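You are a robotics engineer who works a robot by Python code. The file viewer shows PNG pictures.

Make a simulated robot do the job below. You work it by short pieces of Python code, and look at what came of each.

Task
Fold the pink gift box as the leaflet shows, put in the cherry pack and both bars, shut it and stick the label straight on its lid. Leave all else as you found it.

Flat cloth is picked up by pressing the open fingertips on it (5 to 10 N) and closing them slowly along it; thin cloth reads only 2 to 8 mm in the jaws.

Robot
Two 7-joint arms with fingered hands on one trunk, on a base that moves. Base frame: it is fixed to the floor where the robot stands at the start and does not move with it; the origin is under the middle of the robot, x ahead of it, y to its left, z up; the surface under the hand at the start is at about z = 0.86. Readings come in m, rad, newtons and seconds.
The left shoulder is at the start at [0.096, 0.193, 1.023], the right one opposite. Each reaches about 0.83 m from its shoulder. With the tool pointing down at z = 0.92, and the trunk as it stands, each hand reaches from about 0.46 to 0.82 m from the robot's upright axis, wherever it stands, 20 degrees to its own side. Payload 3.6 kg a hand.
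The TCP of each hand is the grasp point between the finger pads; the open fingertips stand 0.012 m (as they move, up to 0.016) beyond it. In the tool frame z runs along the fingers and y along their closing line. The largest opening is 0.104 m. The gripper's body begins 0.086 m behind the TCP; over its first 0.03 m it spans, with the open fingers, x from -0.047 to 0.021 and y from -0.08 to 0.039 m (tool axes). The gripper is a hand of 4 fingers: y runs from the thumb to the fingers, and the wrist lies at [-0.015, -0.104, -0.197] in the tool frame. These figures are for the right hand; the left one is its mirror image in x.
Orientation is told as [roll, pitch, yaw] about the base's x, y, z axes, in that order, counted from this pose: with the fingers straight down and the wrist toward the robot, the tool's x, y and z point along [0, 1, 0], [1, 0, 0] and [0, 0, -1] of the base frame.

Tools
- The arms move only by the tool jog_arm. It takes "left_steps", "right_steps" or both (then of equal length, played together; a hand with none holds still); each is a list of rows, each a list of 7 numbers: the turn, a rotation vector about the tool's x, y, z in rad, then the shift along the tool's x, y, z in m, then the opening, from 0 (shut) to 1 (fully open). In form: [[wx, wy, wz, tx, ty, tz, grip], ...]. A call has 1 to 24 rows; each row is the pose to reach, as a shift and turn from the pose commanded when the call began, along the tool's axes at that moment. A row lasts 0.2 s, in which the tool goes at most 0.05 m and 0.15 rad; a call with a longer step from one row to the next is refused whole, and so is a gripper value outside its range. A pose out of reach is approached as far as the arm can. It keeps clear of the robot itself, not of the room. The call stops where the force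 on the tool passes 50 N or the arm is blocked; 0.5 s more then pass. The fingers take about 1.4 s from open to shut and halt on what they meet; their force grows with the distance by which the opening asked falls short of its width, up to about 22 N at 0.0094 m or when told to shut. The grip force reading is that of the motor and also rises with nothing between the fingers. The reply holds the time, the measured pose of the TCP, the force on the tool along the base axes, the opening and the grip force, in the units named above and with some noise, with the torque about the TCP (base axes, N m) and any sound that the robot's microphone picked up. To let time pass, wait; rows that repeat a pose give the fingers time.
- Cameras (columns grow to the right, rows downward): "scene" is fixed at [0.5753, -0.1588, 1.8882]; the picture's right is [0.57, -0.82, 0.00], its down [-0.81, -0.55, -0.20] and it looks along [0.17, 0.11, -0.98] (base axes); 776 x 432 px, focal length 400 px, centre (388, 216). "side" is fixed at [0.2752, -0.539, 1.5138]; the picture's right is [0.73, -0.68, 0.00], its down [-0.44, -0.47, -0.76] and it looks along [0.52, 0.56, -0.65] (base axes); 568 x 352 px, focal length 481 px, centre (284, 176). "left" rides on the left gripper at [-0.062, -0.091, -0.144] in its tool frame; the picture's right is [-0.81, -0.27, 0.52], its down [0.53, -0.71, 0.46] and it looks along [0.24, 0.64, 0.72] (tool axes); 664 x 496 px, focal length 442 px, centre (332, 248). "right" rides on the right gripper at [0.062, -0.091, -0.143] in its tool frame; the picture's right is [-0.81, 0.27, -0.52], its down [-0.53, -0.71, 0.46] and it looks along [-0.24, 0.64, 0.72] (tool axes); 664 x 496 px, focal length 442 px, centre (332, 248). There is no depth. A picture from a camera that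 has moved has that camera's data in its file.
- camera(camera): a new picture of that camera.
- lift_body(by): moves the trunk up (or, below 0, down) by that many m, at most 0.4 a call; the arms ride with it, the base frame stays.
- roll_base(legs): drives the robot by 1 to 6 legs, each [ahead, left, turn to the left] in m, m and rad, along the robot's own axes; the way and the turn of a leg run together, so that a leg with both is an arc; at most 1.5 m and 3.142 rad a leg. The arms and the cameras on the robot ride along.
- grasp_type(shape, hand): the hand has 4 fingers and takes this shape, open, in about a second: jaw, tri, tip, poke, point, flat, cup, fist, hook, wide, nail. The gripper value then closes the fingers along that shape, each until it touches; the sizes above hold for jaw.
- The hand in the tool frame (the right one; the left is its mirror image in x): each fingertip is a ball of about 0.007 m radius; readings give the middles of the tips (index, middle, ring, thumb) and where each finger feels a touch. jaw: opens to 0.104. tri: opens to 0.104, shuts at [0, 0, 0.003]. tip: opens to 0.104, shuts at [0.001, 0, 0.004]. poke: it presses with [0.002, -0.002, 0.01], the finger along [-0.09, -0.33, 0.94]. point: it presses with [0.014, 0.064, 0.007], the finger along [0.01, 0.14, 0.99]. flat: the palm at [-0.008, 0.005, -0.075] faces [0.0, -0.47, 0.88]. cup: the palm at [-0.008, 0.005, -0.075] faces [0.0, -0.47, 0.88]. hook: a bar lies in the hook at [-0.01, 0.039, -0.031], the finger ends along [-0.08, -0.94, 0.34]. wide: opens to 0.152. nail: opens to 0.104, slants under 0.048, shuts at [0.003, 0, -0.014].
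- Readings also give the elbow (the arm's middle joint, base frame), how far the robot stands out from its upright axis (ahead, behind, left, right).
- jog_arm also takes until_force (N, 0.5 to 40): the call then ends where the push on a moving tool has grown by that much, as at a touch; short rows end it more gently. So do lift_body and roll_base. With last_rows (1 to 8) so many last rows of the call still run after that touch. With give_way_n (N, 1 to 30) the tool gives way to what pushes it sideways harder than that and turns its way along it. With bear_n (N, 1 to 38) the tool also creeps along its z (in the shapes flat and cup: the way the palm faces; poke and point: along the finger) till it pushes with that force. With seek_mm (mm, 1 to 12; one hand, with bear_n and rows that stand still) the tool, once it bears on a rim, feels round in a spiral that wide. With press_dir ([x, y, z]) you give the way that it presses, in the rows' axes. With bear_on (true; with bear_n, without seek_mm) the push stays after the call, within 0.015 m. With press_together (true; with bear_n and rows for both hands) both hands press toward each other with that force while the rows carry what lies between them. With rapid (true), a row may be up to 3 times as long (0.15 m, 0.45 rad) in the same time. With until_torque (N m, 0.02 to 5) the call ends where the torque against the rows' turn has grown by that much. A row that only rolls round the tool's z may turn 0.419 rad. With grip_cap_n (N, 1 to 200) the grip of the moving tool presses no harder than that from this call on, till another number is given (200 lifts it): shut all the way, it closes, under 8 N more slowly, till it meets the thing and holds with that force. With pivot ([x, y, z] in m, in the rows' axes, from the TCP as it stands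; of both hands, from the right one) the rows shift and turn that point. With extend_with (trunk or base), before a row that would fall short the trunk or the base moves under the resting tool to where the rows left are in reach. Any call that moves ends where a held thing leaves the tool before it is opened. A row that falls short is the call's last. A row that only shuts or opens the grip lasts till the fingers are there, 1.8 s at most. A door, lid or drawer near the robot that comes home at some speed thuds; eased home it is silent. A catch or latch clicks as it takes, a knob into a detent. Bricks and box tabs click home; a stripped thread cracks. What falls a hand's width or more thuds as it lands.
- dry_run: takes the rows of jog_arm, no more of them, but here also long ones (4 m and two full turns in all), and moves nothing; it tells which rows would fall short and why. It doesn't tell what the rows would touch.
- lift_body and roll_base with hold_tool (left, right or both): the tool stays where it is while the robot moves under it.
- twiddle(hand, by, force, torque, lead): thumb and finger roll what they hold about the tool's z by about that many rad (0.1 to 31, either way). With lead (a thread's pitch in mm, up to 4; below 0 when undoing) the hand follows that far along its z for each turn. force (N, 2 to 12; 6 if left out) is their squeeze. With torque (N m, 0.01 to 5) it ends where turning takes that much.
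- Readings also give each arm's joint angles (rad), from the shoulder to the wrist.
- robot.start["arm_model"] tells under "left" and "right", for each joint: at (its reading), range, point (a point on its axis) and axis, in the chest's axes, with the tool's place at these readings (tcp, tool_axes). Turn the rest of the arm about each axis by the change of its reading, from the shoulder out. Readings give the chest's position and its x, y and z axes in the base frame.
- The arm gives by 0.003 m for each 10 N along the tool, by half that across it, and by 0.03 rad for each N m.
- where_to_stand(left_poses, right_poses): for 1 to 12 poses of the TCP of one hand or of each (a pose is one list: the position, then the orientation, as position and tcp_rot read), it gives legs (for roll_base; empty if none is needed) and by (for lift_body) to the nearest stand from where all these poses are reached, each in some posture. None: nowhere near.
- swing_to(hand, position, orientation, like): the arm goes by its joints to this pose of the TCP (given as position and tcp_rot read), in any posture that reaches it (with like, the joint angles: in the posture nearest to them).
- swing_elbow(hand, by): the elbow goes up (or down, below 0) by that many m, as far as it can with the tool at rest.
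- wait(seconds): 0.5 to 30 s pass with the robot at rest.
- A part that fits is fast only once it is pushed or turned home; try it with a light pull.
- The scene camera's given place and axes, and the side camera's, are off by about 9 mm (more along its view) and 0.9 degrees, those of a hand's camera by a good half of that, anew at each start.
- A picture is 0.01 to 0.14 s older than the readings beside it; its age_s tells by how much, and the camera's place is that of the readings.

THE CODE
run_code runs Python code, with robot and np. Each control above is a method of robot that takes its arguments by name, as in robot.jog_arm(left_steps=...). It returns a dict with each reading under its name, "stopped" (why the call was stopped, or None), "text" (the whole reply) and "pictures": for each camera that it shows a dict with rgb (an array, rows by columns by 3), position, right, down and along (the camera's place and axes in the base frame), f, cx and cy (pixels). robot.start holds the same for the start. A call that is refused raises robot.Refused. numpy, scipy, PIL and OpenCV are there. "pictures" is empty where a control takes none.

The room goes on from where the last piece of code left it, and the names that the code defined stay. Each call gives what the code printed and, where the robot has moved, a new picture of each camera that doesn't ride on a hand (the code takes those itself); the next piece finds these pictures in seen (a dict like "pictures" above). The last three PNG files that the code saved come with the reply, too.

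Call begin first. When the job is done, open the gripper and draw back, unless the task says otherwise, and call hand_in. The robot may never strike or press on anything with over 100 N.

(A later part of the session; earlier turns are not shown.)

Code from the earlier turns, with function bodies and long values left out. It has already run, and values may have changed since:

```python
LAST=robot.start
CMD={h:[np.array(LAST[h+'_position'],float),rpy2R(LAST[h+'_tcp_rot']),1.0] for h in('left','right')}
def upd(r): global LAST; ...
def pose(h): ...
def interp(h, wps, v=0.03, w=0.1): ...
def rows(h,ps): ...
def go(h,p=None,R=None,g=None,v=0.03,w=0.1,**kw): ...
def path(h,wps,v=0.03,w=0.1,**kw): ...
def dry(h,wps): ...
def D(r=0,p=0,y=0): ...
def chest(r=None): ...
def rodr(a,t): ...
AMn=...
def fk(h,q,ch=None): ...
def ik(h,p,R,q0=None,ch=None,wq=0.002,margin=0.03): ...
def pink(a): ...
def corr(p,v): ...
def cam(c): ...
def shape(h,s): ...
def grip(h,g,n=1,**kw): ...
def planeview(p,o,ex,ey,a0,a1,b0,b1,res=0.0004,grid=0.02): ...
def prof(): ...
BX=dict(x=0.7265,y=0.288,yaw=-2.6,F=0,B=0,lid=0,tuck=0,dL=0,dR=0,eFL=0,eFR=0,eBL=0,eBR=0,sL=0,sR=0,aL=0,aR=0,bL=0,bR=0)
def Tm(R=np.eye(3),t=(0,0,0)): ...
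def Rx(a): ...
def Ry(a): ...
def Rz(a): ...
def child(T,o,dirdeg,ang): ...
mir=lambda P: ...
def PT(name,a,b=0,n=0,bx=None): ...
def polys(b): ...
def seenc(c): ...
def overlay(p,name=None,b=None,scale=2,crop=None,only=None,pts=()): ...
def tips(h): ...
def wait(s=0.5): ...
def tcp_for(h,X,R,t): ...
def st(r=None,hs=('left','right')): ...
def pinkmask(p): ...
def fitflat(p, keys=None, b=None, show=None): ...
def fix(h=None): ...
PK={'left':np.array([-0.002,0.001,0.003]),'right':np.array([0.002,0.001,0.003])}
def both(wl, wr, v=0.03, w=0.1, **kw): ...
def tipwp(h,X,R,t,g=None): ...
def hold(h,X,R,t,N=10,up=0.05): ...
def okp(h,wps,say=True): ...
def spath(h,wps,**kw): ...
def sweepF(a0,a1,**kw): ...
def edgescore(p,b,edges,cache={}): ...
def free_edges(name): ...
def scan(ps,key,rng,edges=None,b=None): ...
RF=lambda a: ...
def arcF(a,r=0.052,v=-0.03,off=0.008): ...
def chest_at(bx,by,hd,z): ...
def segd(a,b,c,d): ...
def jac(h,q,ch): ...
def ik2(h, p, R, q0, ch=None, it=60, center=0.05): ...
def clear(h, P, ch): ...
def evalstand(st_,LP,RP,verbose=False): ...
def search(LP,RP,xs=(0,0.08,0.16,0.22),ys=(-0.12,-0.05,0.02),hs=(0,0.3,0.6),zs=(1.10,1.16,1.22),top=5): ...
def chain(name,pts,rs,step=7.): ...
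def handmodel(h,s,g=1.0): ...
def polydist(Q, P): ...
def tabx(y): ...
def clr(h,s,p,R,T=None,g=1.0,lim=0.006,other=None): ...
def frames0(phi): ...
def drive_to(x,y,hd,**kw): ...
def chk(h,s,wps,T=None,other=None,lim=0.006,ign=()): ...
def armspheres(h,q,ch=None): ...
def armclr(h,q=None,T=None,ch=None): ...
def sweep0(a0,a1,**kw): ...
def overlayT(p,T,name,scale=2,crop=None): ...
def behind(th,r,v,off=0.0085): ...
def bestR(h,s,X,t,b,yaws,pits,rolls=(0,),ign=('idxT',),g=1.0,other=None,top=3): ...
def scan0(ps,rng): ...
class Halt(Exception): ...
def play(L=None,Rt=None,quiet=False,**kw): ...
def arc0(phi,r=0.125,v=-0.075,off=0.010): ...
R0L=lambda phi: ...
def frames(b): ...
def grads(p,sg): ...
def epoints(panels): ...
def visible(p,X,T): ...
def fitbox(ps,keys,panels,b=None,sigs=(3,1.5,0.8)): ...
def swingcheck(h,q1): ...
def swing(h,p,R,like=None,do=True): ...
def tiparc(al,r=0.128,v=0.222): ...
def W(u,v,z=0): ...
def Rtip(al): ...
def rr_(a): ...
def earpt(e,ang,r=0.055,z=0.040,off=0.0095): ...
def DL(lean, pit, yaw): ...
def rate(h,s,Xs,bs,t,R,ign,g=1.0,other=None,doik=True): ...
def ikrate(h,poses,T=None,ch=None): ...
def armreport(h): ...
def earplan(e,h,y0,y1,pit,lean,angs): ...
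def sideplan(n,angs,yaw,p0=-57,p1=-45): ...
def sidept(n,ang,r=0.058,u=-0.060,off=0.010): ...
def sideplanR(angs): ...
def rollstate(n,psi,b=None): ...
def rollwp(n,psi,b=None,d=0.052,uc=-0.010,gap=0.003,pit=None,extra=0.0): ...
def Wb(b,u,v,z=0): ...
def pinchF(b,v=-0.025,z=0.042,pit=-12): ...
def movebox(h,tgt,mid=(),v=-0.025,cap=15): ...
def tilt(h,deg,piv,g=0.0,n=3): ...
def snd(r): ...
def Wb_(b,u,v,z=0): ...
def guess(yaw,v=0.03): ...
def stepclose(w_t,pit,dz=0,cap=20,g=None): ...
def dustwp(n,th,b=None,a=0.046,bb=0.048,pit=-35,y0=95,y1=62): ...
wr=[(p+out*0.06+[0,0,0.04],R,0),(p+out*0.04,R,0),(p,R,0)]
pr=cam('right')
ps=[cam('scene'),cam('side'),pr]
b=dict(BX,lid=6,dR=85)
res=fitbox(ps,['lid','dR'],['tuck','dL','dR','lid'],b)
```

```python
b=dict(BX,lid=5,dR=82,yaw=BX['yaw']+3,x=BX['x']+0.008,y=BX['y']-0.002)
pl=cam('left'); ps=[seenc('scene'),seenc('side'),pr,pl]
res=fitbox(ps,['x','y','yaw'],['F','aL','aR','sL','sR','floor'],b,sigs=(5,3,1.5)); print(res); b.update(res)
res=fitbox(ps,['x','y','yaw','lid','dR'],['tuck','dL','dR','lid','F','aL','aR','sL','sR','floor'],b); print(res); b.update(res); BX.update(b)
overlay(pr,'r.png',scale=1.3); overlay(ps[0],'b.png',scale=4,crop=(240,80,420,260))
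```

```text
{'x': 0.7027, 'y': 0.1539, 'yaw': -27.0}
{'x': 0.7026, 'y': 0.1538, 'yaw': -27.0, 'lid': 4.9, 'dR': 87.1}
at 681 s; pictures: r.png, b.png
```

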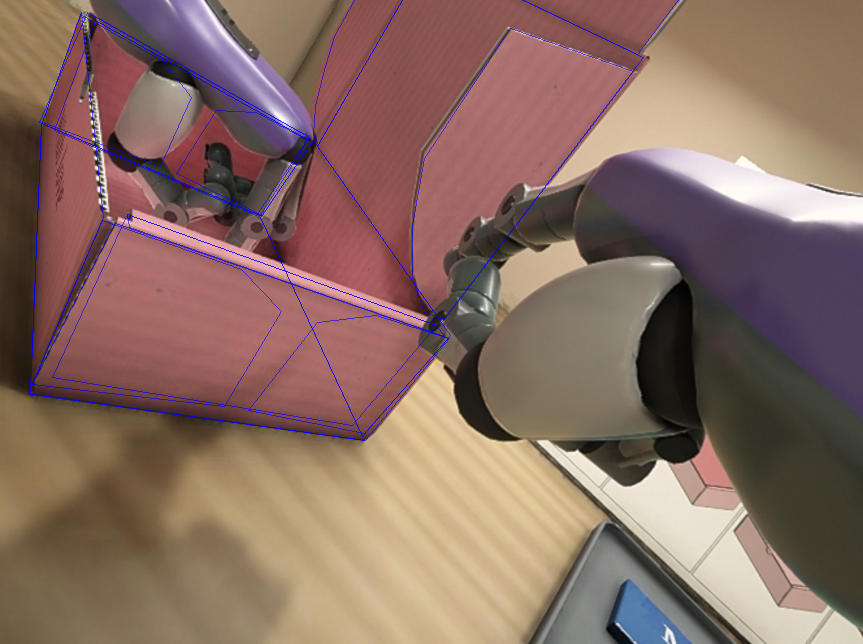

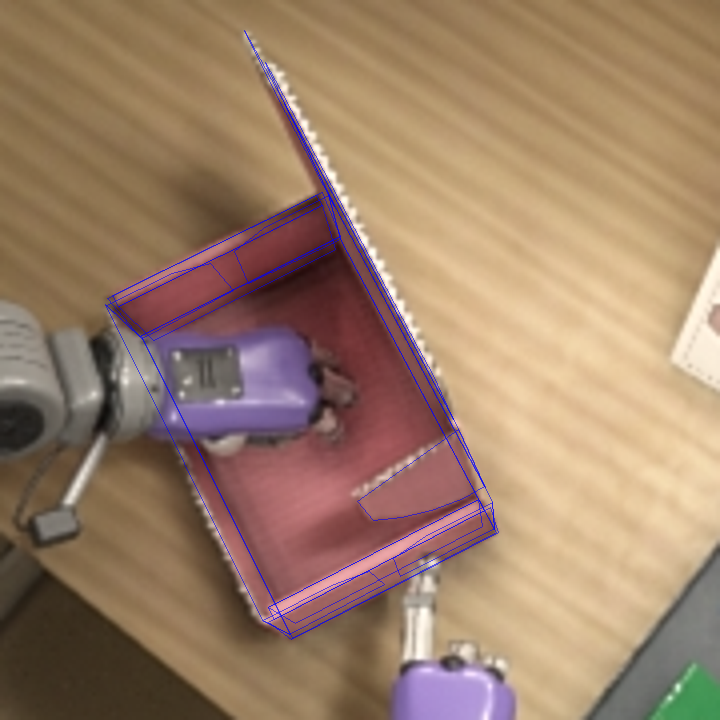

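```python
p,R,g=CMD['left']
go('left',p+np.array([0,0,0.02]),R,0.0,v=0.01); fix('left')
p,R,g=CMD['left']
wl=[(p+np.array([-0.015,0.012,0.11]),R,0.0),(np.array([0.56,0.30,1.06]),D(0,-16,-20),0)]
print(chk('left','poke',wl)); spath('left',wl,v=0.03)
p,R,g=CMD['right']
wr=[(p+np.array([-0.03,-0.05,0.08]),R,0)]
print(chk('right','point',wr)); spath('right',wr)
shape('right','jaw')
swing('right',[0.56,-0.02,1.06],D(0,-12,0),do=False)
for bx,by,yaw in [(0.69,0.10,30),(0.69,0.13,33),(0.69,0.08,30)]:
    b=dict(BX,x=bx,y=by,yaw=yaw)
    LP=[dustwp('L',th,b,pit=-30) for th in (-15,20,70,110,135)]
    RP=[tipwp('right',Wb_(b,0.015,0.005,0.008),D(0,-16,yaw+14),PK['right'])]
    print(bx,by,yaw); search(LP,RP,xs=(0.0,0.04,0.08),ys=(-0.04,0.02,0.08),hs=(-0.15,0,0.15),zs=(1.224,),top=3)
```

```text
L p [0.705  0.1495 0.8803] rpy [ -0.1 -16.  -44.5] F [-0.4, -0.7, 0.7] w 0.0 gf 0.0 elb [0.34 0.4  1.04]
{}
L p [0.5689 0.2897 1.0595] rpy [  0.3 -16.3 -21.5] F [0.2, -0.1, -0.7] w 0.0 gf 0.0 elb [0.24 0.55 1.1 ]
R p [ 0.626  -0.025   0.9445] rpy [ -0.1 -29.3  32. ] F [0.0, 0.3, -0.2] w 0.0961 gf 0.1 elb [ 0.33 -0.3   1.25]
    ['the left forearm leant on something, up to 22 N', 'stops so far: 1', 'stopped in row 11 (left hand): the arm was blocked (forearm on something outside); the commanded pose is now the measured one']
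Traceback (most recent call last):
  File "code129", line 5, in <module>
    print(chk('left','poke',wl)); spath('left',wl,v=0.03)
                                  ~~~~~^^^^^^^^^^^^^^^^^^
  File "code37", line 12, in spath
    return path(h,wps,**kw)
  File "code4", line 57, in path
    return play(ps,None,**kw) if h=='left' else play(None,ps,**kw)
           ~~~~^^^^^^^^^^^^^^
  File "code55", line 21, in play
    if bad: st(r);raise Halt('move cut short')
                  ^^^^^^^^^^^^^^^^^^^^^^^^^^^^
Halt: move cut short
at 686 s; pictures: scene, side
```

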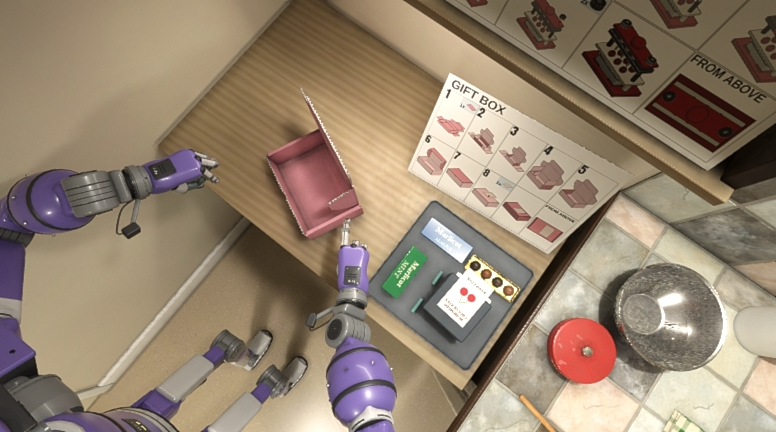

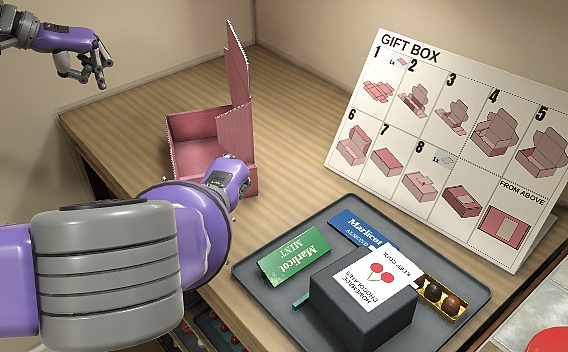

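```python
p,R,g=CMD['left']
spath('left',[(p+np.array([0.04,-0.035,-0.01]),D(0,-16,-25),0)],v=0.015)
r=upd(robot.swing_elbow(hand='left',by=-0.07)); print(r['stopped'],r['left_elbow'],r['left_joint angles'],[l for l in r['text'].split('\n') if 'lean' in l]); fix('left')
```

```text
L p [0.6076 0.2565 1.0473] rpy [  0.1 -15.9 -24.9] F [0.1, 0.0, -0.7] w 0.0 gf 0.0 elb [0.28 0.52 1.09]
    ['stops so far: 1']
None [0.2914, 0.4576, 1.0232] [1.084, 0.581, -0.309, 2.009, 0.773, -1.429, 0.192] []
at 688 s; pictures: scene, side
```

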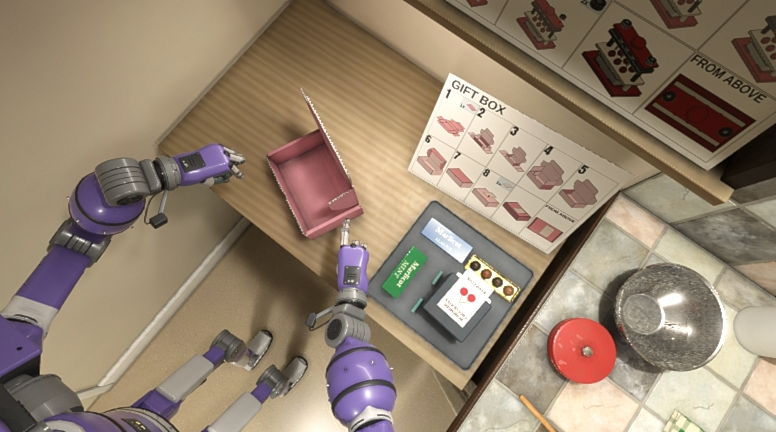

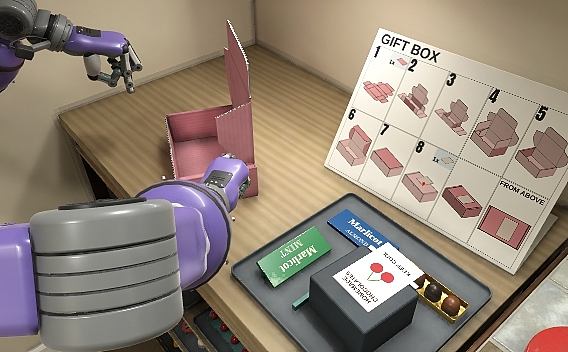

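```python
p,R,g=CMD['right']
wr=[(p+np.array([-0.03,-0.06,0.09]),R,0)]
print(chk('right','point',wr)); spath('right',wr)
shape('right','jaw')
swing('right',[0.56,-0.16,1.08],D(0,-12,15),do=False)
for bx,by,yaw in [(0.69,0.10,30),(0.69,0.13,33),(0.69,0.08,30)]:
    b=dict(BX,x=bx,y=by,yaw=yaw)
    LP=[dustwp('L',th,b,pit=-30) for th in (-15,20,70,110,135)]
    RP=[tipwp('right',Wb_(b,0.015,0.005,0.008),D(0,-16,yaw+14),PK['right'])]
    print(bx,by,yaw); search(LP,RP,xs=(0.0,0.04,0.08),ys=(-0.06,-0.02,0.02),hs=(-0.15,0,0.15),zs=(1.224,),top=3)
    P=np.concatenate(list(polys(b).values()));print(P.min(0).round(3),P.max(0).round(3))
```

```text
{}
DRY right hand would fall short: row 1 (row 1: joint 3, 5 at its end (1 is at the shoulder); short by 0.007 m and 0.0 rad; another posture of the arm reaches the last pose; with extend_with the robot looks for a place from which the rows are in reach)
Traceback (most recent call last):
  File "code131", line 3, in <module>
    print(chk('right','point',wr)); spath('right',wr)
                                    ~~~~~^^^^^^^^^^^^
  File "code37", line 11, in spath
    if not okp(h,wps): raise RuntimeError('not reachable')
                       ^^^^^^^^^^^^^^^^^^^^^^^^^^^^^^^^^^^
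RuntimeError: not reachable
at 688 s; pictures: scene, side
```

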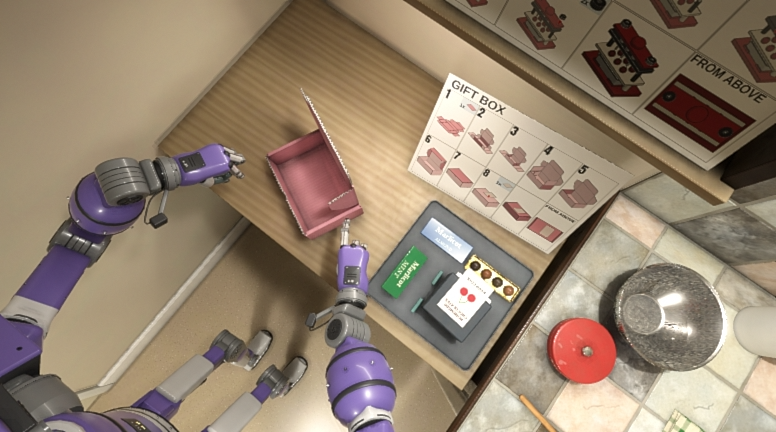

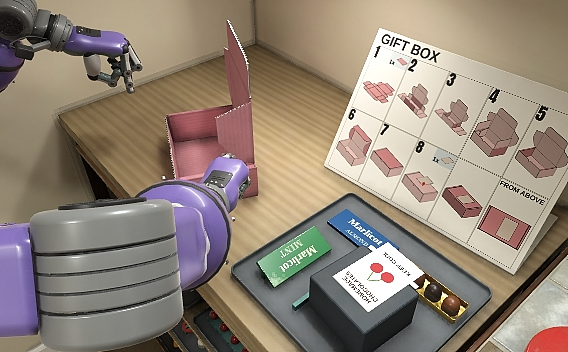

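```python
p,R,g=CMD['right']; print(LAST['right_joint angles'],AMn['right']['rng'].round(2).tolist())
for d,Rr_ in [([-0.03,-0.06,0.0],R),([0,-0.06,0.03],D(0,-30,45)),([0,-0.06,0.07],D(0,-18,45)),([0,-0.07,0.09],D(0,-10,32)),([0.0,-0.07,0.09],D(0,-15,55))]:
    print(d,okp('right',[(p+np.array(d),Rr_,0)]),chk('right','point',[(p+np.array(d),Rr_,0)]))
```

```text
[2.255, 0.813, -2.445, 1.883, 2.599, 0.466, -0.815] [[-1.15, 2.97], [-0.4, 2.57], [-2.57, 2.57], [0.03, 2.51], [-2.86, 2.86], [-2.01, 2.01], [-3.0, 3.0]]
[-0.03, -0.06, 0.0] True {}
[0, -0.06, 0.03] True {}
[0, -0.06, 0.07] True {}
DRY right hand would fall short: row 1 (row 1: joint 3, 5 at its end (1 is at the shoulder); short by 0.072 m and 0.227 rad; another posture of the arm reaches the last pose; with extend_with the robot looks for a place from which the rows are in reach)
[0, -0.07, 0.09] False {}
[0.0, -0.07, 0.09] True {}
at 688 s; pictures: scene, side
```

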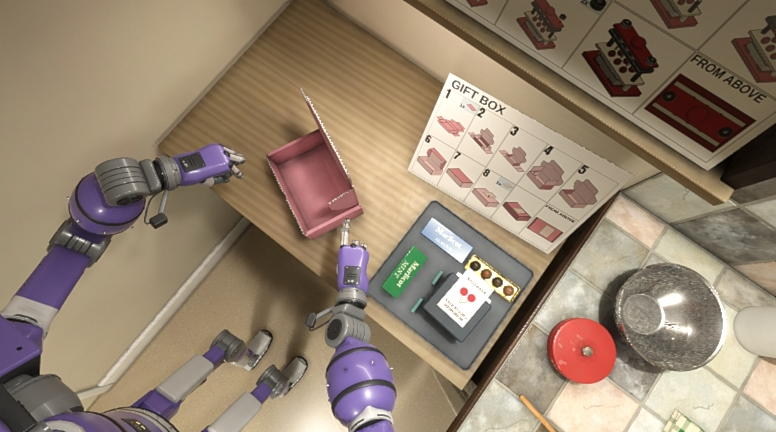

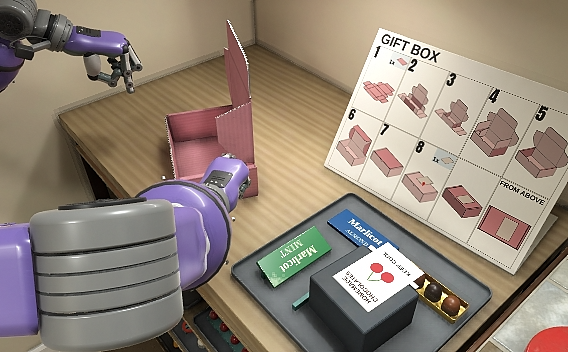

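```python
spath('right',[(p+np.array([0,-0.07,0.10]),D(0,-14,58),0)]); print(LAST['right_joint angles'])
shape('right','jaw')
r=upd(robot.swing_elbow(hand='right',by=-0.14)); print(r['stopped'],r['right_elbow'],r['right_joint angles']); fix('right')
for bx,by,yaw in [(0.69,0.10,30),(0.69,0.13,33),(0.69,0.08,30)]:
    b=dict(BX,x=bx,y=by,yaw=yaw)
    LP=[dustwp('L',th,b,pit=-30) for th in (-15,20,70,110,135)]
    RP=[tipwp('right',Wb_(b,0.015,0.005,0.008),D(0,-16,yaw+14),PK['right'])]
    print(bx,by,yaw); search(LP,RP,xs=(0.0,0.04,0.08),ys=(-0.06,-0.02,0.02),hs=(-0.15,0,0.15),zs=(1.224,),top=3)
    P=np.concatenate(list(polys(b).values()));print(P.min(0).round(3),P.max(0).round(3))
```

```text
R p [ 0.6269 -0.093   1.0458] rpy [  0.2 -13.5  58.3] F [0.4, 0.3, 0.3] w 0.0961 gf 0.0 elb [ 0.29 -0.34  1.26]
    ['stops so far: 1']
[2.297, 0.976, -2.012, 1.517, 2.405, -0.698, -0.883]
None [0.3037, -0.3141, 1.1212] [1.459, 0.867, -0.744, 1.51, 1.669, -1.192, -0.59]
0.69 0.1 30
-0.05 (0.08, -0.02, -0.15, 1.224)
-0.05 (0.08, 0.02, 0, 1.224)
-0.05 (0.08, 0.02, -0.15, 1.224)
[ 0.565 -0.039  0.862] [0.815 0.285 1.148]
0.69 0.13 33
-0.14 (0.08, -0.02, 0, 1.224)
-0.24 (0.08, 0.02, 0.15, 1.224)
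-0.25 (0.04, 0.02, -0.15, 1.224)
[ 0.562 -0.009  0.862] [0.818 0.314 1.148]
0.69 0.08 30
0.11 (0.08, -0.02, 0, 1.224)
0.11 (0.08, 0.02, -0.15, 1.224)
0.11 (0.04, 0.02, -0.15, 1.224)
[ 0.565 -0.059  0.862] [0.815 0.265 1.148]
at 694 s; pictures: scene, side
```

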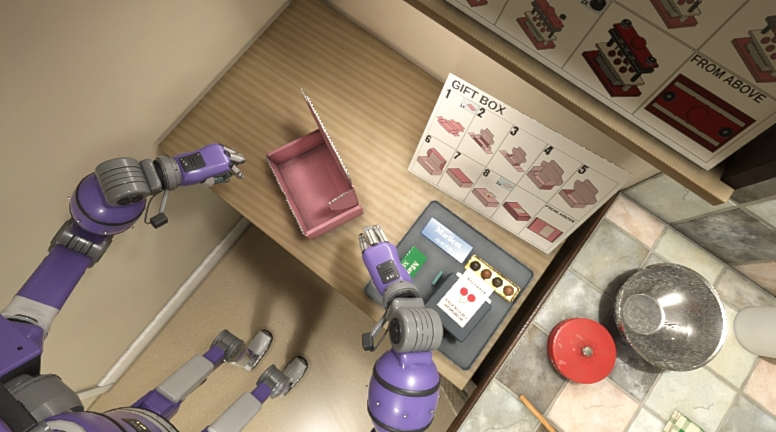

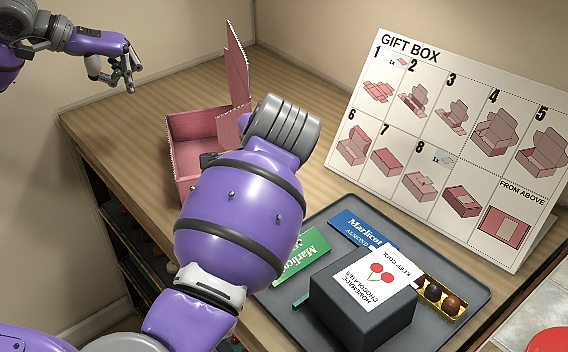

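```python
for bx,by,yaw in [(0.68,0.07,42),(0.68,0.07,50),(0.68,0.07,58)]:
    b=dict(BX,x=bx,y=by,yaw=yaw)
    LP=[dustwp('L',th,b,pit=-30,y0=92) for th in (-15,20,70,110,135)]
    RP=[tipwp('right',Wb_(b,0.015,0.005,0.008),D(0,-16,yaw+5),PK['right'])]
    print(bx,by,yaw); s=search(LP,RP,xs=(0.0,0.04,0.08),ys=(-0.08,-0.04,0.0),hs=(-0.15,0,0.15),zs=(1.224,),top=3)
    evalstand(s,LP,RP,True)
seq=[dict(BX,x=0.70-0.02*t,y=0.154-0.084*t,yaw=-27+85*t) for t in np.linspace(0,1,7)]
for s in [(0.045,0.10,0,1.224),(0.04,0.0,0,1.224),(0.04,-0.04,0,1.224)]:
    print(s,'L',[round(float(evalstand(s,[pinchF(b,0.0)],[])),2) for b in seq],'R',[round(float(evalstand(s,[],[pinchF(b,-0.025)])),2) for b in seq])
```

```text
0.68 0.07 42
0.47 (0.04, 0.0, 0.15, 1.224)
0.47 (0.08, -0.08, 0.15, 1.224)
0.47 (0.0, 0.0, 0.15, 1.224)
left [ 1.13  0.57 -0.28  1.15  1.65 -1.18 -1.13] err 0.000 margin 0.80 clear 0.059 [0.24 0.39 1.03]
left [ 1.02  0.61 -0.27  1.33  1.64 -1.14 -1.05] err 0.000 margin 0.87 clear 0.076 [0.21 0.39 1.02]
left [ 0.8   0.67 -0.32  1.79  1.19 -0.8  -0.43] err 0.000 margin 0.72 clear 0.128 [0.16 0.4  0.99]
left [ 0.75  0.51 -0.35  1.94  0.61 -0.86  0.04] err 0.000 margin 0.57 clear 0.122 [0.16 0.36 0.96]
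left [ 0.81  0.47 -0.39  1.88  0.59 -0.85  0.04] err 0.000 margin 0.63 clear 0.122 [0.18 0.35 0.96]
right [ 1.17  0.26 -0.68  1.26  0.78 -0.83 -0.19] err 0.000 margin 0.66 clear 0.088 [ 0.36 -0.21  1.01]
0.68 0.07 50
0.52 (0.0, 0.0, 0.15, 1.224)
0.49 (0.04, -0.08, 0.15, 1.224)
0.47 (0.04, -0.04, 0.15, 1.224)
left [ 1.06  0.58 -0.3   1.29  1.55 -1.01 -0.95] err 0.000 margin 0.94 clear 0.088 [0.19 0.39 1.02]
left [ 0.98  0.61 -0.3   1.45  1.51 -0.97 -0.86] err 0.000 margin 1.01 clear 0.108 [0.16 0.39 1.01]
left [ 0.81  0.59 -0.36  1.83  0.88 -0.79 -0.15] err 0.000 margin 0.68 clear 0.126 [0.13 0.38 0.98]
left [ 0.78  0.37 -0.38  1.91  0.33 -0.92  0.19] err 0.000 margin 0.60 clear 0.122 [0.14 0.32 0.95]
left [ 0.84  0.35 -0.42  1.83  0.32 -0.9   0.21] err 0.000 margin 0.68 clear 0.121 [0.16 0.32 0.96]
right [ 1.33  0.17 -0.66  0.87  1.11 -0.81 -0.65] err 0.000 margin 0.52 clear 0.108 [ 0.35 -0.18  1.04]
0.68 0.07 58
0.4 (0.04, -0.08, 0.15, 1.224)
0.37 (0.04, -0.04, 0.15, 1.224)
0.36 (0.04, 0.0, 0.15, 1.224)
left [ 0.77  0.79 -0.13  1.56  1.6  -0.92 -0.84] err 0.000 margin 0.95 clear 0.124 [0.14 0.35 1.02]
left [ 0.68  0.81 -0.11  1.69  1.56 -0.87 -0.76] err 0.000 margin 0.82 clear 0.133 [0.12 0.35 1.01]
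left [ 0.54  0.72 -0.15  2.04  0.81 -0.77 -0.02] err 0.000 margin 0.47 clear 0.143 [0.1  0.33 0.98]
left [ 0.57  0.45 -0.2   2.12  0.29 -0.97  0.25] err 0.000 margin 0.40 clear 0.142 [0.12 0.26 0.94]
left [ 0.64  0.43 -0.24  2.05  0.28 -0.96  0.26] err 0.000 margin 0.47 clear 0.123 [0.14 0.26 0.94]
right [ 1.35  0.07 -0.75  0.87  1.12 -0.8  -0.65] err 0.000 margin 0.47 clear 0.085 [ 0.39 -0.22  1.05]
(0.045, 0.1, 0, 1.224) L [0.77, 0.7, 0.56, 0.39, 0.26, 0.07, -1.86] R [0.22, 0.41, 0.58, 0.73, 0.8, 0.88, 0.67]
(0.04, 0.0, 0, 1.224) L [0.82, 0.68, 0.64, 0.45, 0.29, 0.18, 0.13] R [-0.67, 0.17, 0.35, 0.51, 0.62, 0.68, 0.62]
(0.04, -0.04, 0, 1.224) L [0.86, 0.69, 0.63, 0.49, 0.31, 0.19, 0.11] R [-1.58, 0.05, 0.26, 0.42, 0.54, 0.6, 0.61]
at 694 s; pictures: none, as the robot has not moved
```

```python
p,R,g=CMD['right']
spath('right',[(np.array([0.60,-0.18,1.08]),D(0,-14,40),1.0)])
drive_to(0.02,-0.02,0.12,hold_tool='both')
shape('left','jaw')
P,R=pinchF(BX,0.03)
wl=[(P+[0,0,0.10],R,0.4),(P,R,0.4)]
print(chk('left','jaw',wl))
spath('left',wl[:1])
movebox('left',dict(BX,x=0.69,y=0.115,yaw=18),v=0.03,cap=15)
print(LAST['left_joint angles'],LAST['left_elbow'])
```

```text
R p [ 0.6005 -0.1814  1.0797] rpy [ -0.1 -14.2  40.2] F [-0.3, -0.3, -0.8] w 0.0974 gf 0.1 elb [ 0.23 -0.37  1.15]
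    ['stops so far: 1']
L p [0.6087 0.2563 1.0484] rpy [ -0.2 -15.9 -24.6] F [-0.2, 0.7, 0.0] w 0.0 gf 0.0 elb [0.24 0.37 1.04]
R p [ 0.5993 -0.1804  1.0789] rpy [ -0.1 -14.1  40.2] F [-0.6, 0.1, 0.4] w 0.0974 gf 0.1 elb [ 0.28 -0.45  1.14]
    ['left_mean force: [-0.22, 0.24, 0.29]', 'right_mean force: [-0.02, 0.0, 0.11]', 'stops so far: 1']
None [0.0196, -0.0216, 0.125] [0.657, 0.26, 0.435, 0.537] [ 0.0621 -0.015   1.2213]
{}
L p [0.6482 0.2145 1.0034] rpy [  0.3 -12.  -27. ] F [-1.1, -0.1, -0.7] w 0.052 gf 0.1 elb [0.27 0.33 1.04]
    ['stops so far: 1']
L p [0.6492 0.2132 0.9048] rpy [  0.2 -12.  -27.2] F [1.0, -0.7, -0.1] w 0.0 gf 15.1 elb [0.25 0.32 1.01]
    ['left_mean force: [0.05, -0.15, 0.33]', 'left_touch: [[-0.0068, -0.0019, 0.0036], -, [0.0284, -0.0007, 0.0011], [-0.0006, -0.0055, 0.0036]]', 'right_mean force: [-0.01, -0.07, 0.01]', 'stops so far: 1']
L p [0.6078 0.12   0.9041] rpy [  0.1 -12.3  18.2] F [-1.4, 0.4, 0.4] w 0.0 gf 15.1 elb [0.24 0.24 0.97]
    ['left_touch: [[-0.0119, -0.0009, 0.0041], [0.0109, -0.0021, 0.0023], [0.027, -0.0025, -0.0015], [-0.0019, -0.0049, 0.005]]', 'stops so far: 1']
[1.136, 0.204, -0.675, 1.841, -0.042, -1.702, 0.819] [0.2677, 0.25, 0.9941]
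at 716 s; pictures: scene, side
```

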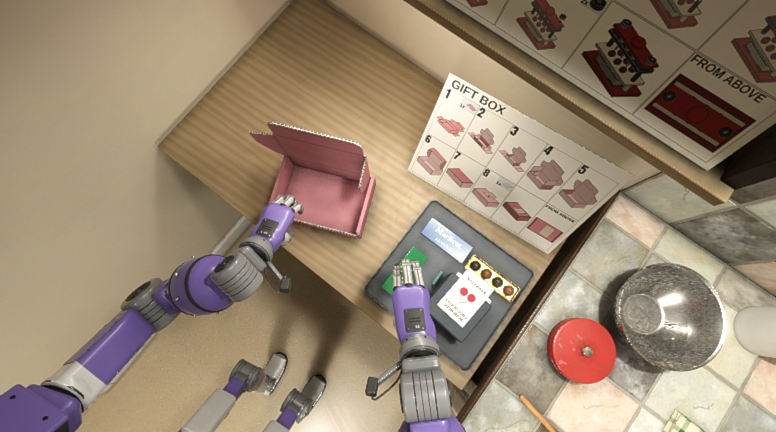

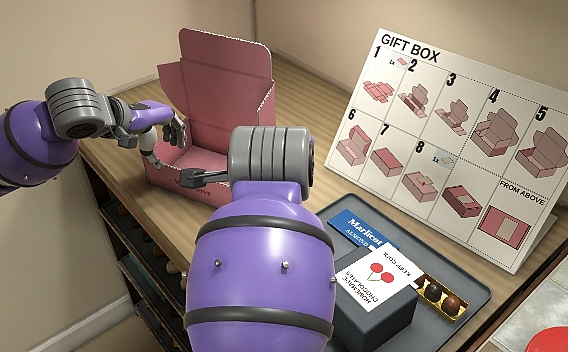

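```python
p,R,g=CMD['left']
spath('left',[(p+[-0.02,0,0.03],R,0.4),(np.array([0.53,0.30,1.05]),D(0,-16,-20),0.4)])
def refit(b=None,keys=('x','y','yaw'),panels=('tuck','dL','dR','lid','F','aL','aR','sL','sR','floor'),cams=('scene','side','left','right'),coarse=True):
    global PS
    PS=[cam(c) for c in cams]; b=dict(b or BX)
    if coarse: b.update(fitbox(PS,['x','y','yaw'],list(panels),b,sigs=(5,3,1.5)))
    res=fitbox(PS,list(keys),list(panels),b,sigs=(3,1.5,0.8) if not coarse else (1.5,0.8)); b.update(res); print(res); BX.update(b); return PS
refit(guess(15),('x','y','yaw','lid','dR'))
overlay(PS[0],'a.png',scale=4,crop=(220,90,420,260))
P,R=pinchF(BX,-0.025)
wr=[(P+[0,0,0.10],R,0.4),(P,R,0.4)]
print(chk('right','jaw',wr,other=('left','jaw',*CMD['left'][:2])),okp('right',wr))
```

```text
L p [0.5284 0.3003 1.0517] rpy [  0.1 -16.2 -20.3] F [0.3, -0.2, 0.6] w 0.0411 gf 0.0 elb [0.16 0.41 1.04]
    ['stops so far: 1']
{'x': 0.685, 'y': 0.119, 'yaw': 20.7, 'lid': 5.5, 'dR': 87.4}
{} True
at 723 s; pictures: scene, side, a.png
```

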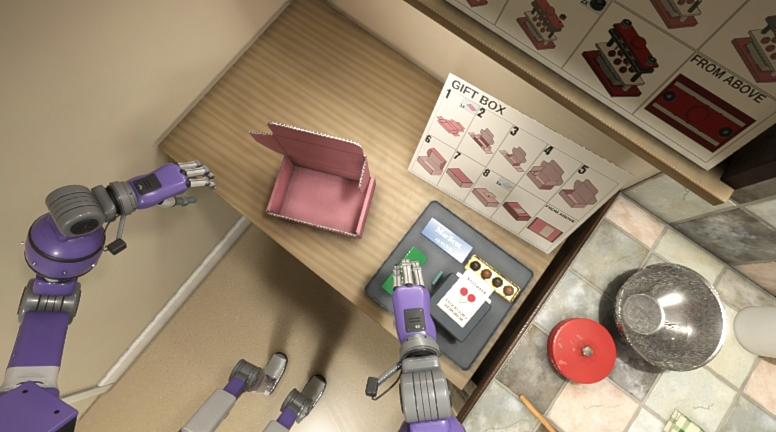

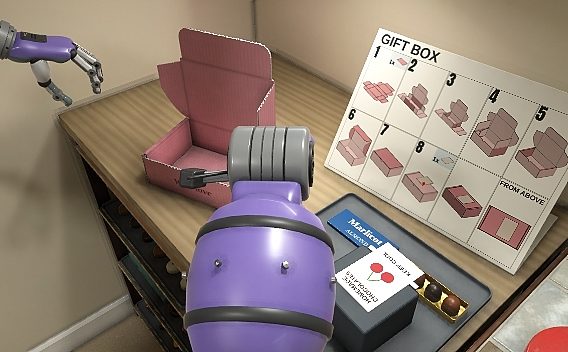

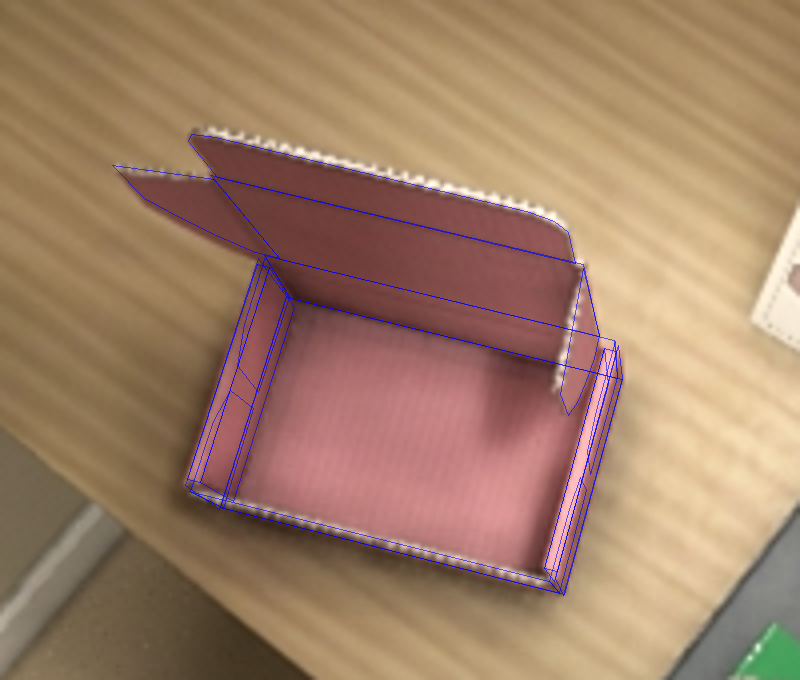

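```python
spath('right',wr[:1])
movebox('right',dict(BX,x=0.68,y=0.07,yaw=51),v=-0.025,cap=15)
refit(guess(47,-0.025),('x','y','yaw','lid','dR'))
overlay(PS[0],'a.png',scale=4,crop=(220,90,420,260)); overlay(PS[2],'b.png',scale=1.3)
LP=[dustwp('L',th,pit=-30,y0=92) for th in (-15,20,70,110,135)]
RP=[tipwp('right',W(0.015,0.005,0.008),D(0,-16,BX['yaw']+5),PK['right'])]
evalstand((0.02,-0.0216,0.125,1.222),LP,RP,True)
```

```text
R p [0.6223 0.0689 1.0034] rpy [ -0.1 -12.   20.7] F [-0.3, 0.7, 0.8] w 0.0449 gf 1.8 elb [ 0.38 -0.25  1.08]
    ['stops so far: 1']
R p [0.6218 0.0684 0.9039] rpy [  0.  -12.   20.7] F [-0.4, 0.4, 1.1] w 0.0001 gf 15.2 elb [ 0.36 -0.25  1.04]
    ['left_mean force: [-0.15, 0.2, -0.03]', 'right_mean force: [-0.01, 0.03, 0.27]', 'right_touch: [[0.0056, -0.0017, 0.0037], -, [-0.0279, -0.0009, -0.0012], [-0.0001, -0.0043, 0.0044]]', 'stops so far: 1']
R p [ 0.6519 -0.0067  0.9044] rpy [  0.1 -11.9  50.8] F [0.6, 0.7, -0.7] w 0.0001 gf 15.3 elb [ 0.36 -0.33  1.08]
    ['right_touch: [[0.0057, 0.0009, 0.004], [-0.0099, -0.0009, 0.0009], [-0.0275, -0.002, -0.0017], [-0.0003, -0.0016, 0.003]]', 'stops so far: 1']
{'x': 0.6885, 'y': 0.0611, 'yaw': 43.0, 'lid': 5.5, 'dR': 88.1}
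left [ 1.2   0.55 -0.27  1.01  1.64 -1.2  -1.19] err 0.000 margin 0.66 clear 0.071 [0.24 0.36 1.04]
left [ 1.09  0.6  -0.25  1.21  1.64 -1.15 -1.09] err 0.000 margin 0.85 clear 0.089 [0.22 0.37 1.03]
left [ 0.84  0.66 -0.31  1.71  1.21 -0.8  -0.46] err 0.000 margin 0.81 clear 0.128 [0.16 0.38 1.  ]
left [ 0.8   0.52 -0.34  1.86  0.63 -0.84  0.03] err 0.000 margin 0.65 clear 0.122 [0.16 0.34 0.97]
left [ 0.86  0.48 -0.38  1.79  0.61 -0.83  0.03] err 0.000 margin 0.72 clear 0.123 [0.18 0.33 0.97]
right [ 1.29  0.16 -0.72  1.    0.89 -0.77 -0.33] err 0.000 margin 0.56 clear 0.101 [ 0.36 -0.2   1.03]
at 737 s; pictures: scene, side, a.png, b.png
```

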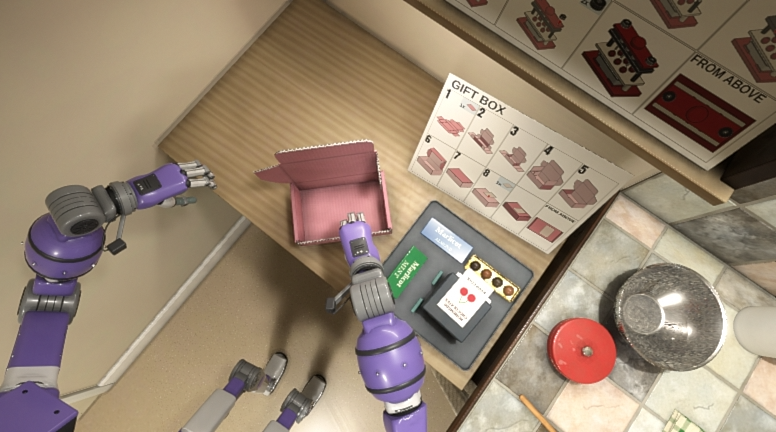

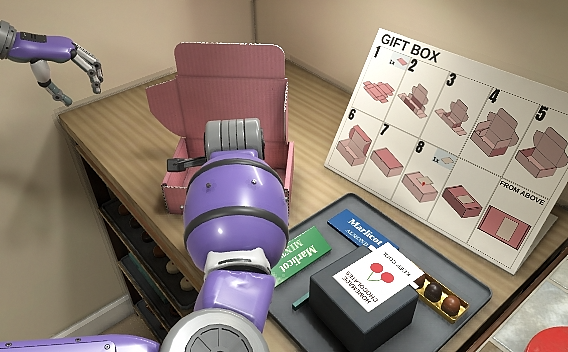

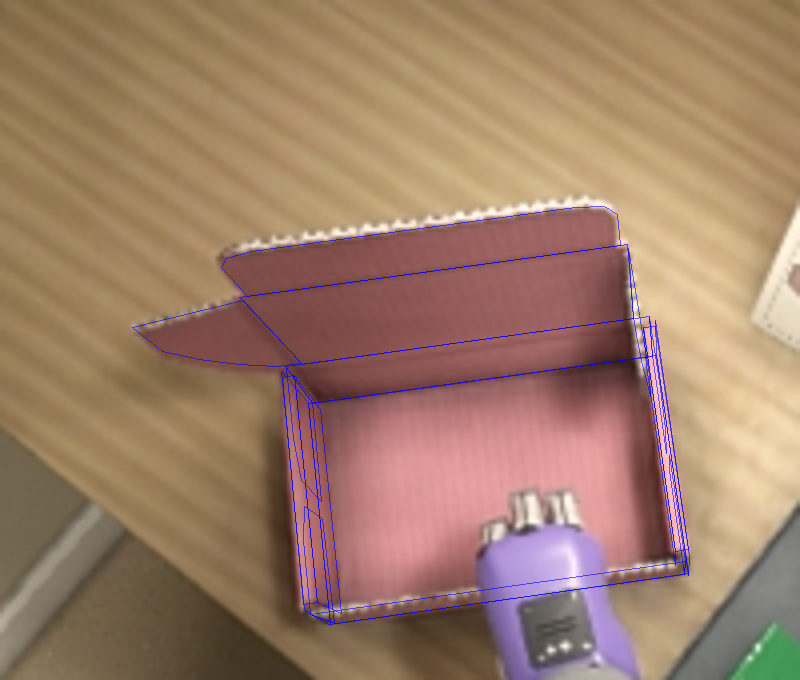

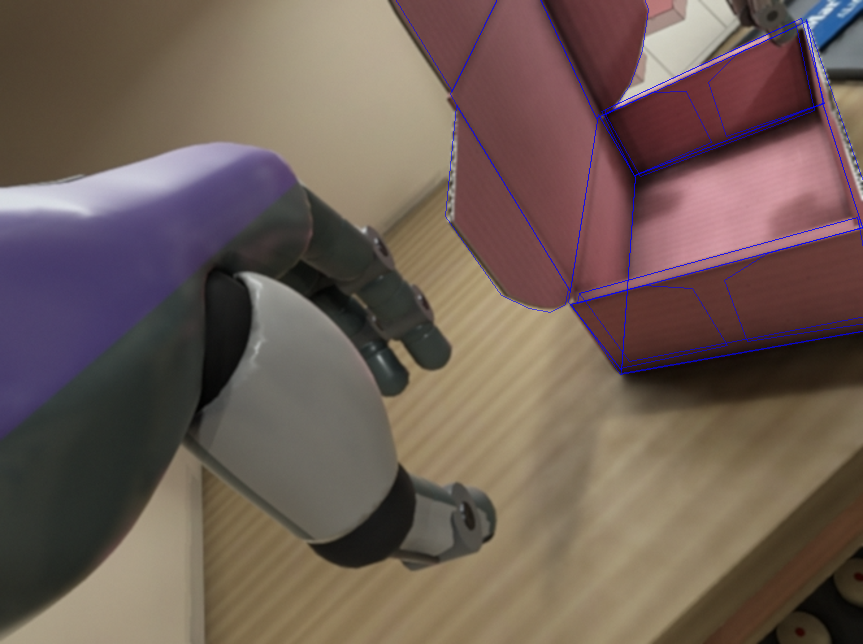

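```python
p,R,g=CMD['right']
spath('right',[(p+[0,0,0.03],R,0.4)],quiet=True)
shape('right','poke'); grip('right',0,2,quiet=True)
shape('left','point'); grip('left',0,2,quiet=True)
Rh=D(0,-16,BX['yaw']+8)
outL=Rz(BX['yaw'])@[0,1,0]
p,R,g=dustwp('L',-15,pit=-30,y0=92)
wl=[(p+outL*0.045+[0,0,0.04],R,0),(p+outL*0.03,R,0),(p,R,0)]
print(chk('left','point',wl), [ (w[0]+w[1]@[0.015,-0.104,-0.197]).round(3) for w in wl])
spath('left',wl,v=0.02); print(LAST['left_joint angles'])
wr=[tipwp('right',W(0.0,0.005,0.125),Rh,PK['right'],0),tipwp('right',W(0.015,0.005,0.05),Rh,PK['right'],0)]
print(chk('right','poke',wr)); spath('right',wr[:1],quiet=True)
hold('right',W(0.015,0.005,0.0083),Rh,PK['right'],N=38)
pl=cam('left'); overlay(pl,'l.png',scale=1.3)
```

```text
{} [array([0.491, 0.47 , 1.11 ]), array([0.501, 0.459, 1.07 ]), array([0.522, 0.437, 1.07 ])]
L p [0.6319 0.2839 0.9512] rpy [  0.3 -30.  -49.1] F [0.5, 0.5, -0.9] w 0.0001 gf 0.0 elb [0.25 0.35 1.03]
    ['stops so far: 1']
[1.175, 0.503, -0.136, 1.042, 1.524, -1.26, -1.175]
{}
R p [0.6978 0.0742 0.8722] rpy [  0.1 -16.9  51.2] F [-2.4, -1.1, 19.5] w 0.0 gf 0.1 elb [ 0.38 -0.23  1.07]
    ['right_touch: [[0.0046, 0.0017, 0.0109], -, -, -]', 'stops so far: 1']
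at 751 s; pictures: scene, side, l.png
```

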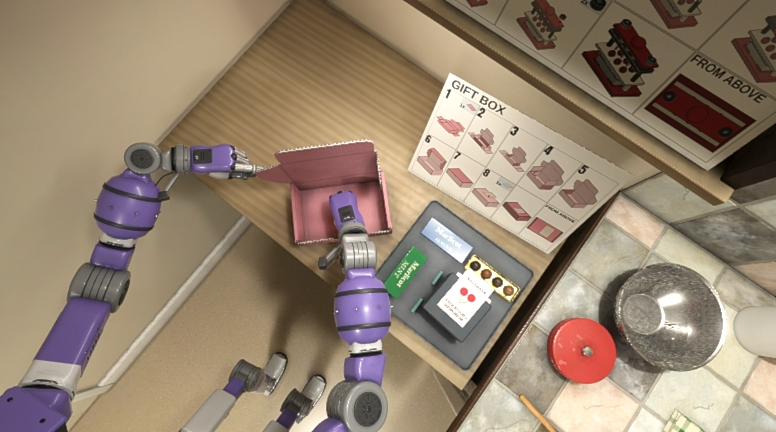

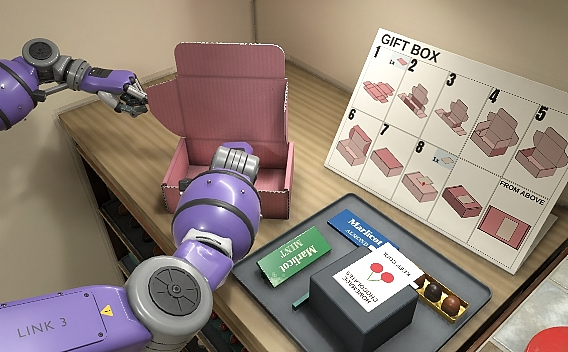

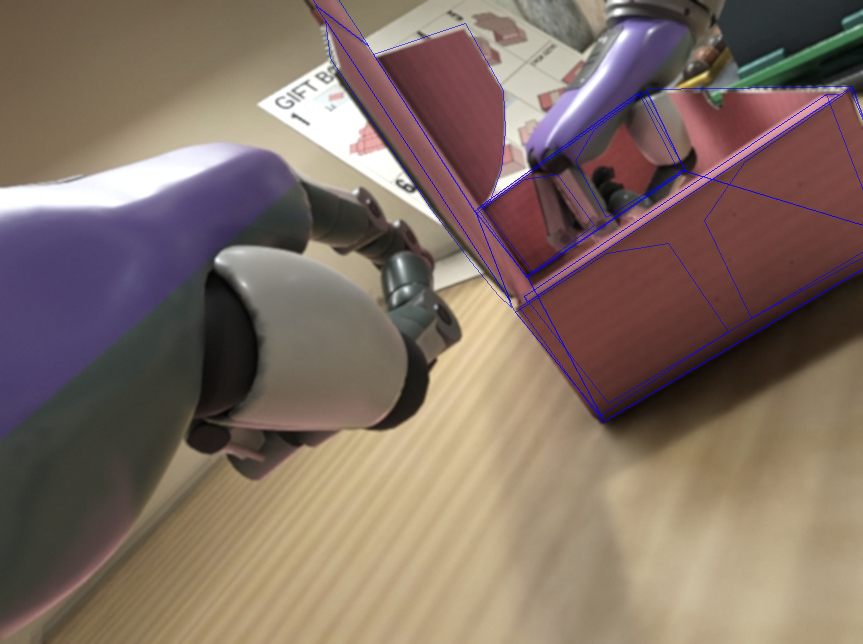

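```python
print(LAST['left_shape'],LAST['left_fingertips'])
if abs(LAST['left_fingertips'][0][1]-0.0637)<0.004:
    spath('left',[dustwp('L',a,dict(BX,lid=l),pit=-30,y0=92) for a,l in ((0,5.5),(12,7),(25,9),(40,10),(55,10),(70,10))],v=0.006,w=0.06)
    pl=cam('left'); ps=[cam('scene'),cam('side'),pl]
    b=dict(BX,lid=12,dL=66); res=fitbox(ps,['lid','dL'],['tuck','dL','dR','lid'],b); print(res); b.update(res)
    overlay(pl,'l.png',b,scale=1.3)
```

```text
point [[-0.0144, 0.0625, 0.0002], [0.0097, -0.0072, -0.0586], [0.0253, -0.0091, -0.0625], [-0.0184, 0.0313, -0.0268]]
L p [0.583  0.2182 0.9475] rpy [  0.2 -30.4 -32.2] F [0.4, 2.3, 0.0] w 0.0001 gf 0.1 elb [0.16 0.34 0.96]
    ['left_touch: [[-0.0203, 0.0688, 0.0047], -, -, -]', 'right_touch: [[0.005, 0.0033, 0.0111], -, -, -]', 'stops so far: 1']
{'lid': 12.1, 'dL': 68.8}
at 755 s; pictures: scene, side, l.png
```

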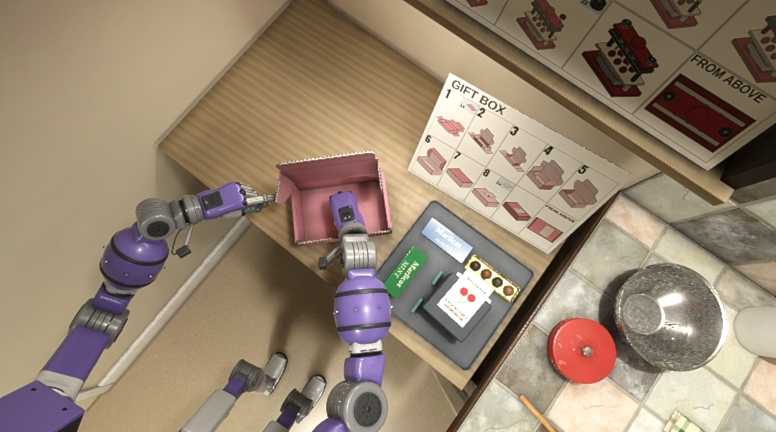

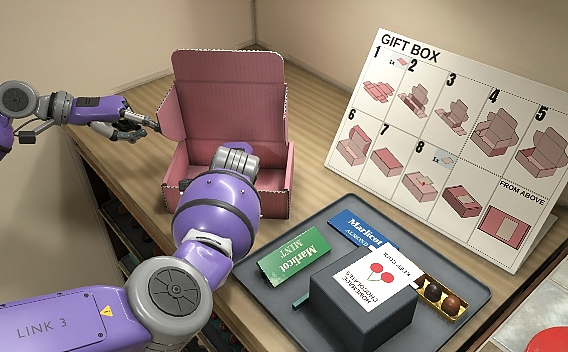

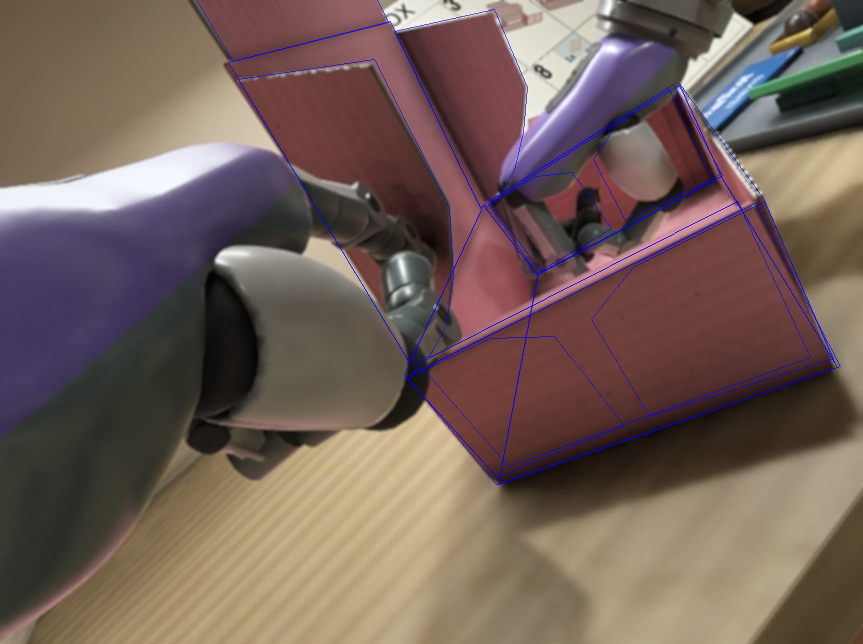

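```python
spath('left',[dustwp('L',a,dict(BX,lid=l),pit=-30,y0=92) for a,l in ((85,9),(100,8),(115,7),(127,6))],v=0.006,w=0.06)
pl=cam('left'); ps=[cam('scene'),cam('side'),pl]
b=dict(BX,lid=8,dL=125); res=fitbox(ps,['x','y','yaw','lid','dL'],['tuck','dL','dR','lid','F','sL','sR','aL','aR','floor'],b); print(res); b.update(res)
overlay(pl,'a.png',b,scale=1.3)
BX.update(x=b['x'],y=b['y'],yaw=b['yaw'])
spath('left',[dustwp('L',a,dict(BX,lid=7),pit=-30,y0=62) for a in (115,100,85,70,55)],v=0.01,w=0.06)
wait(1.0)
refit(dict(BX,lid=7,dL=res['dL']-44),('x','y','yaw','lid','dL','dR'),cams=('scene','side','left'),coarse=False)
overlay(PS[2],'l.png',scale=1.3); print(LAST['left_joint angles'])
```

```text
L p [0.6071 0.1773 0.9502] rpy [ -0.1 -30.4 -18.7] F [-2.7, 1.3, 0.4] w 0.0961 gf 0.1 elb [0.18 0.28 0.94]
    ['left_touch: [[-0.0108, 0.0671, 0.0057], -, -, -]', 'right_touch: [[0.0048, 0.0004, 0.0104], -, -, -]', 'stops so far: 1']
{'x': 0.6912, 'y': 0.0642, 'yaw': 43.2, 'lid': 7.5, 'dL': 125.0}
L p [0.5798 0.2247 0.9487] rpy [  0.1 -30.3 -18.7] F [0.1, -0.6, 0.6] w 0.0 gf 0.1 elb [0.14 0.32 0.95]
    ['right_touch: [[0.0068, -0.0068, 0.0065], -, -, -]', 'stops so far: 1']
{'x': 0.686, 'y': 0.061, 'yaw': 43.1, 'lid': 6.2, 'dL': 80.2, 'dR': 86.6}
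[0.689, 0.426, -0.082, 1.894, 0.747, -0.944, -0.23]
at 761 s; pictures: scene, side, a.png, l.png
```

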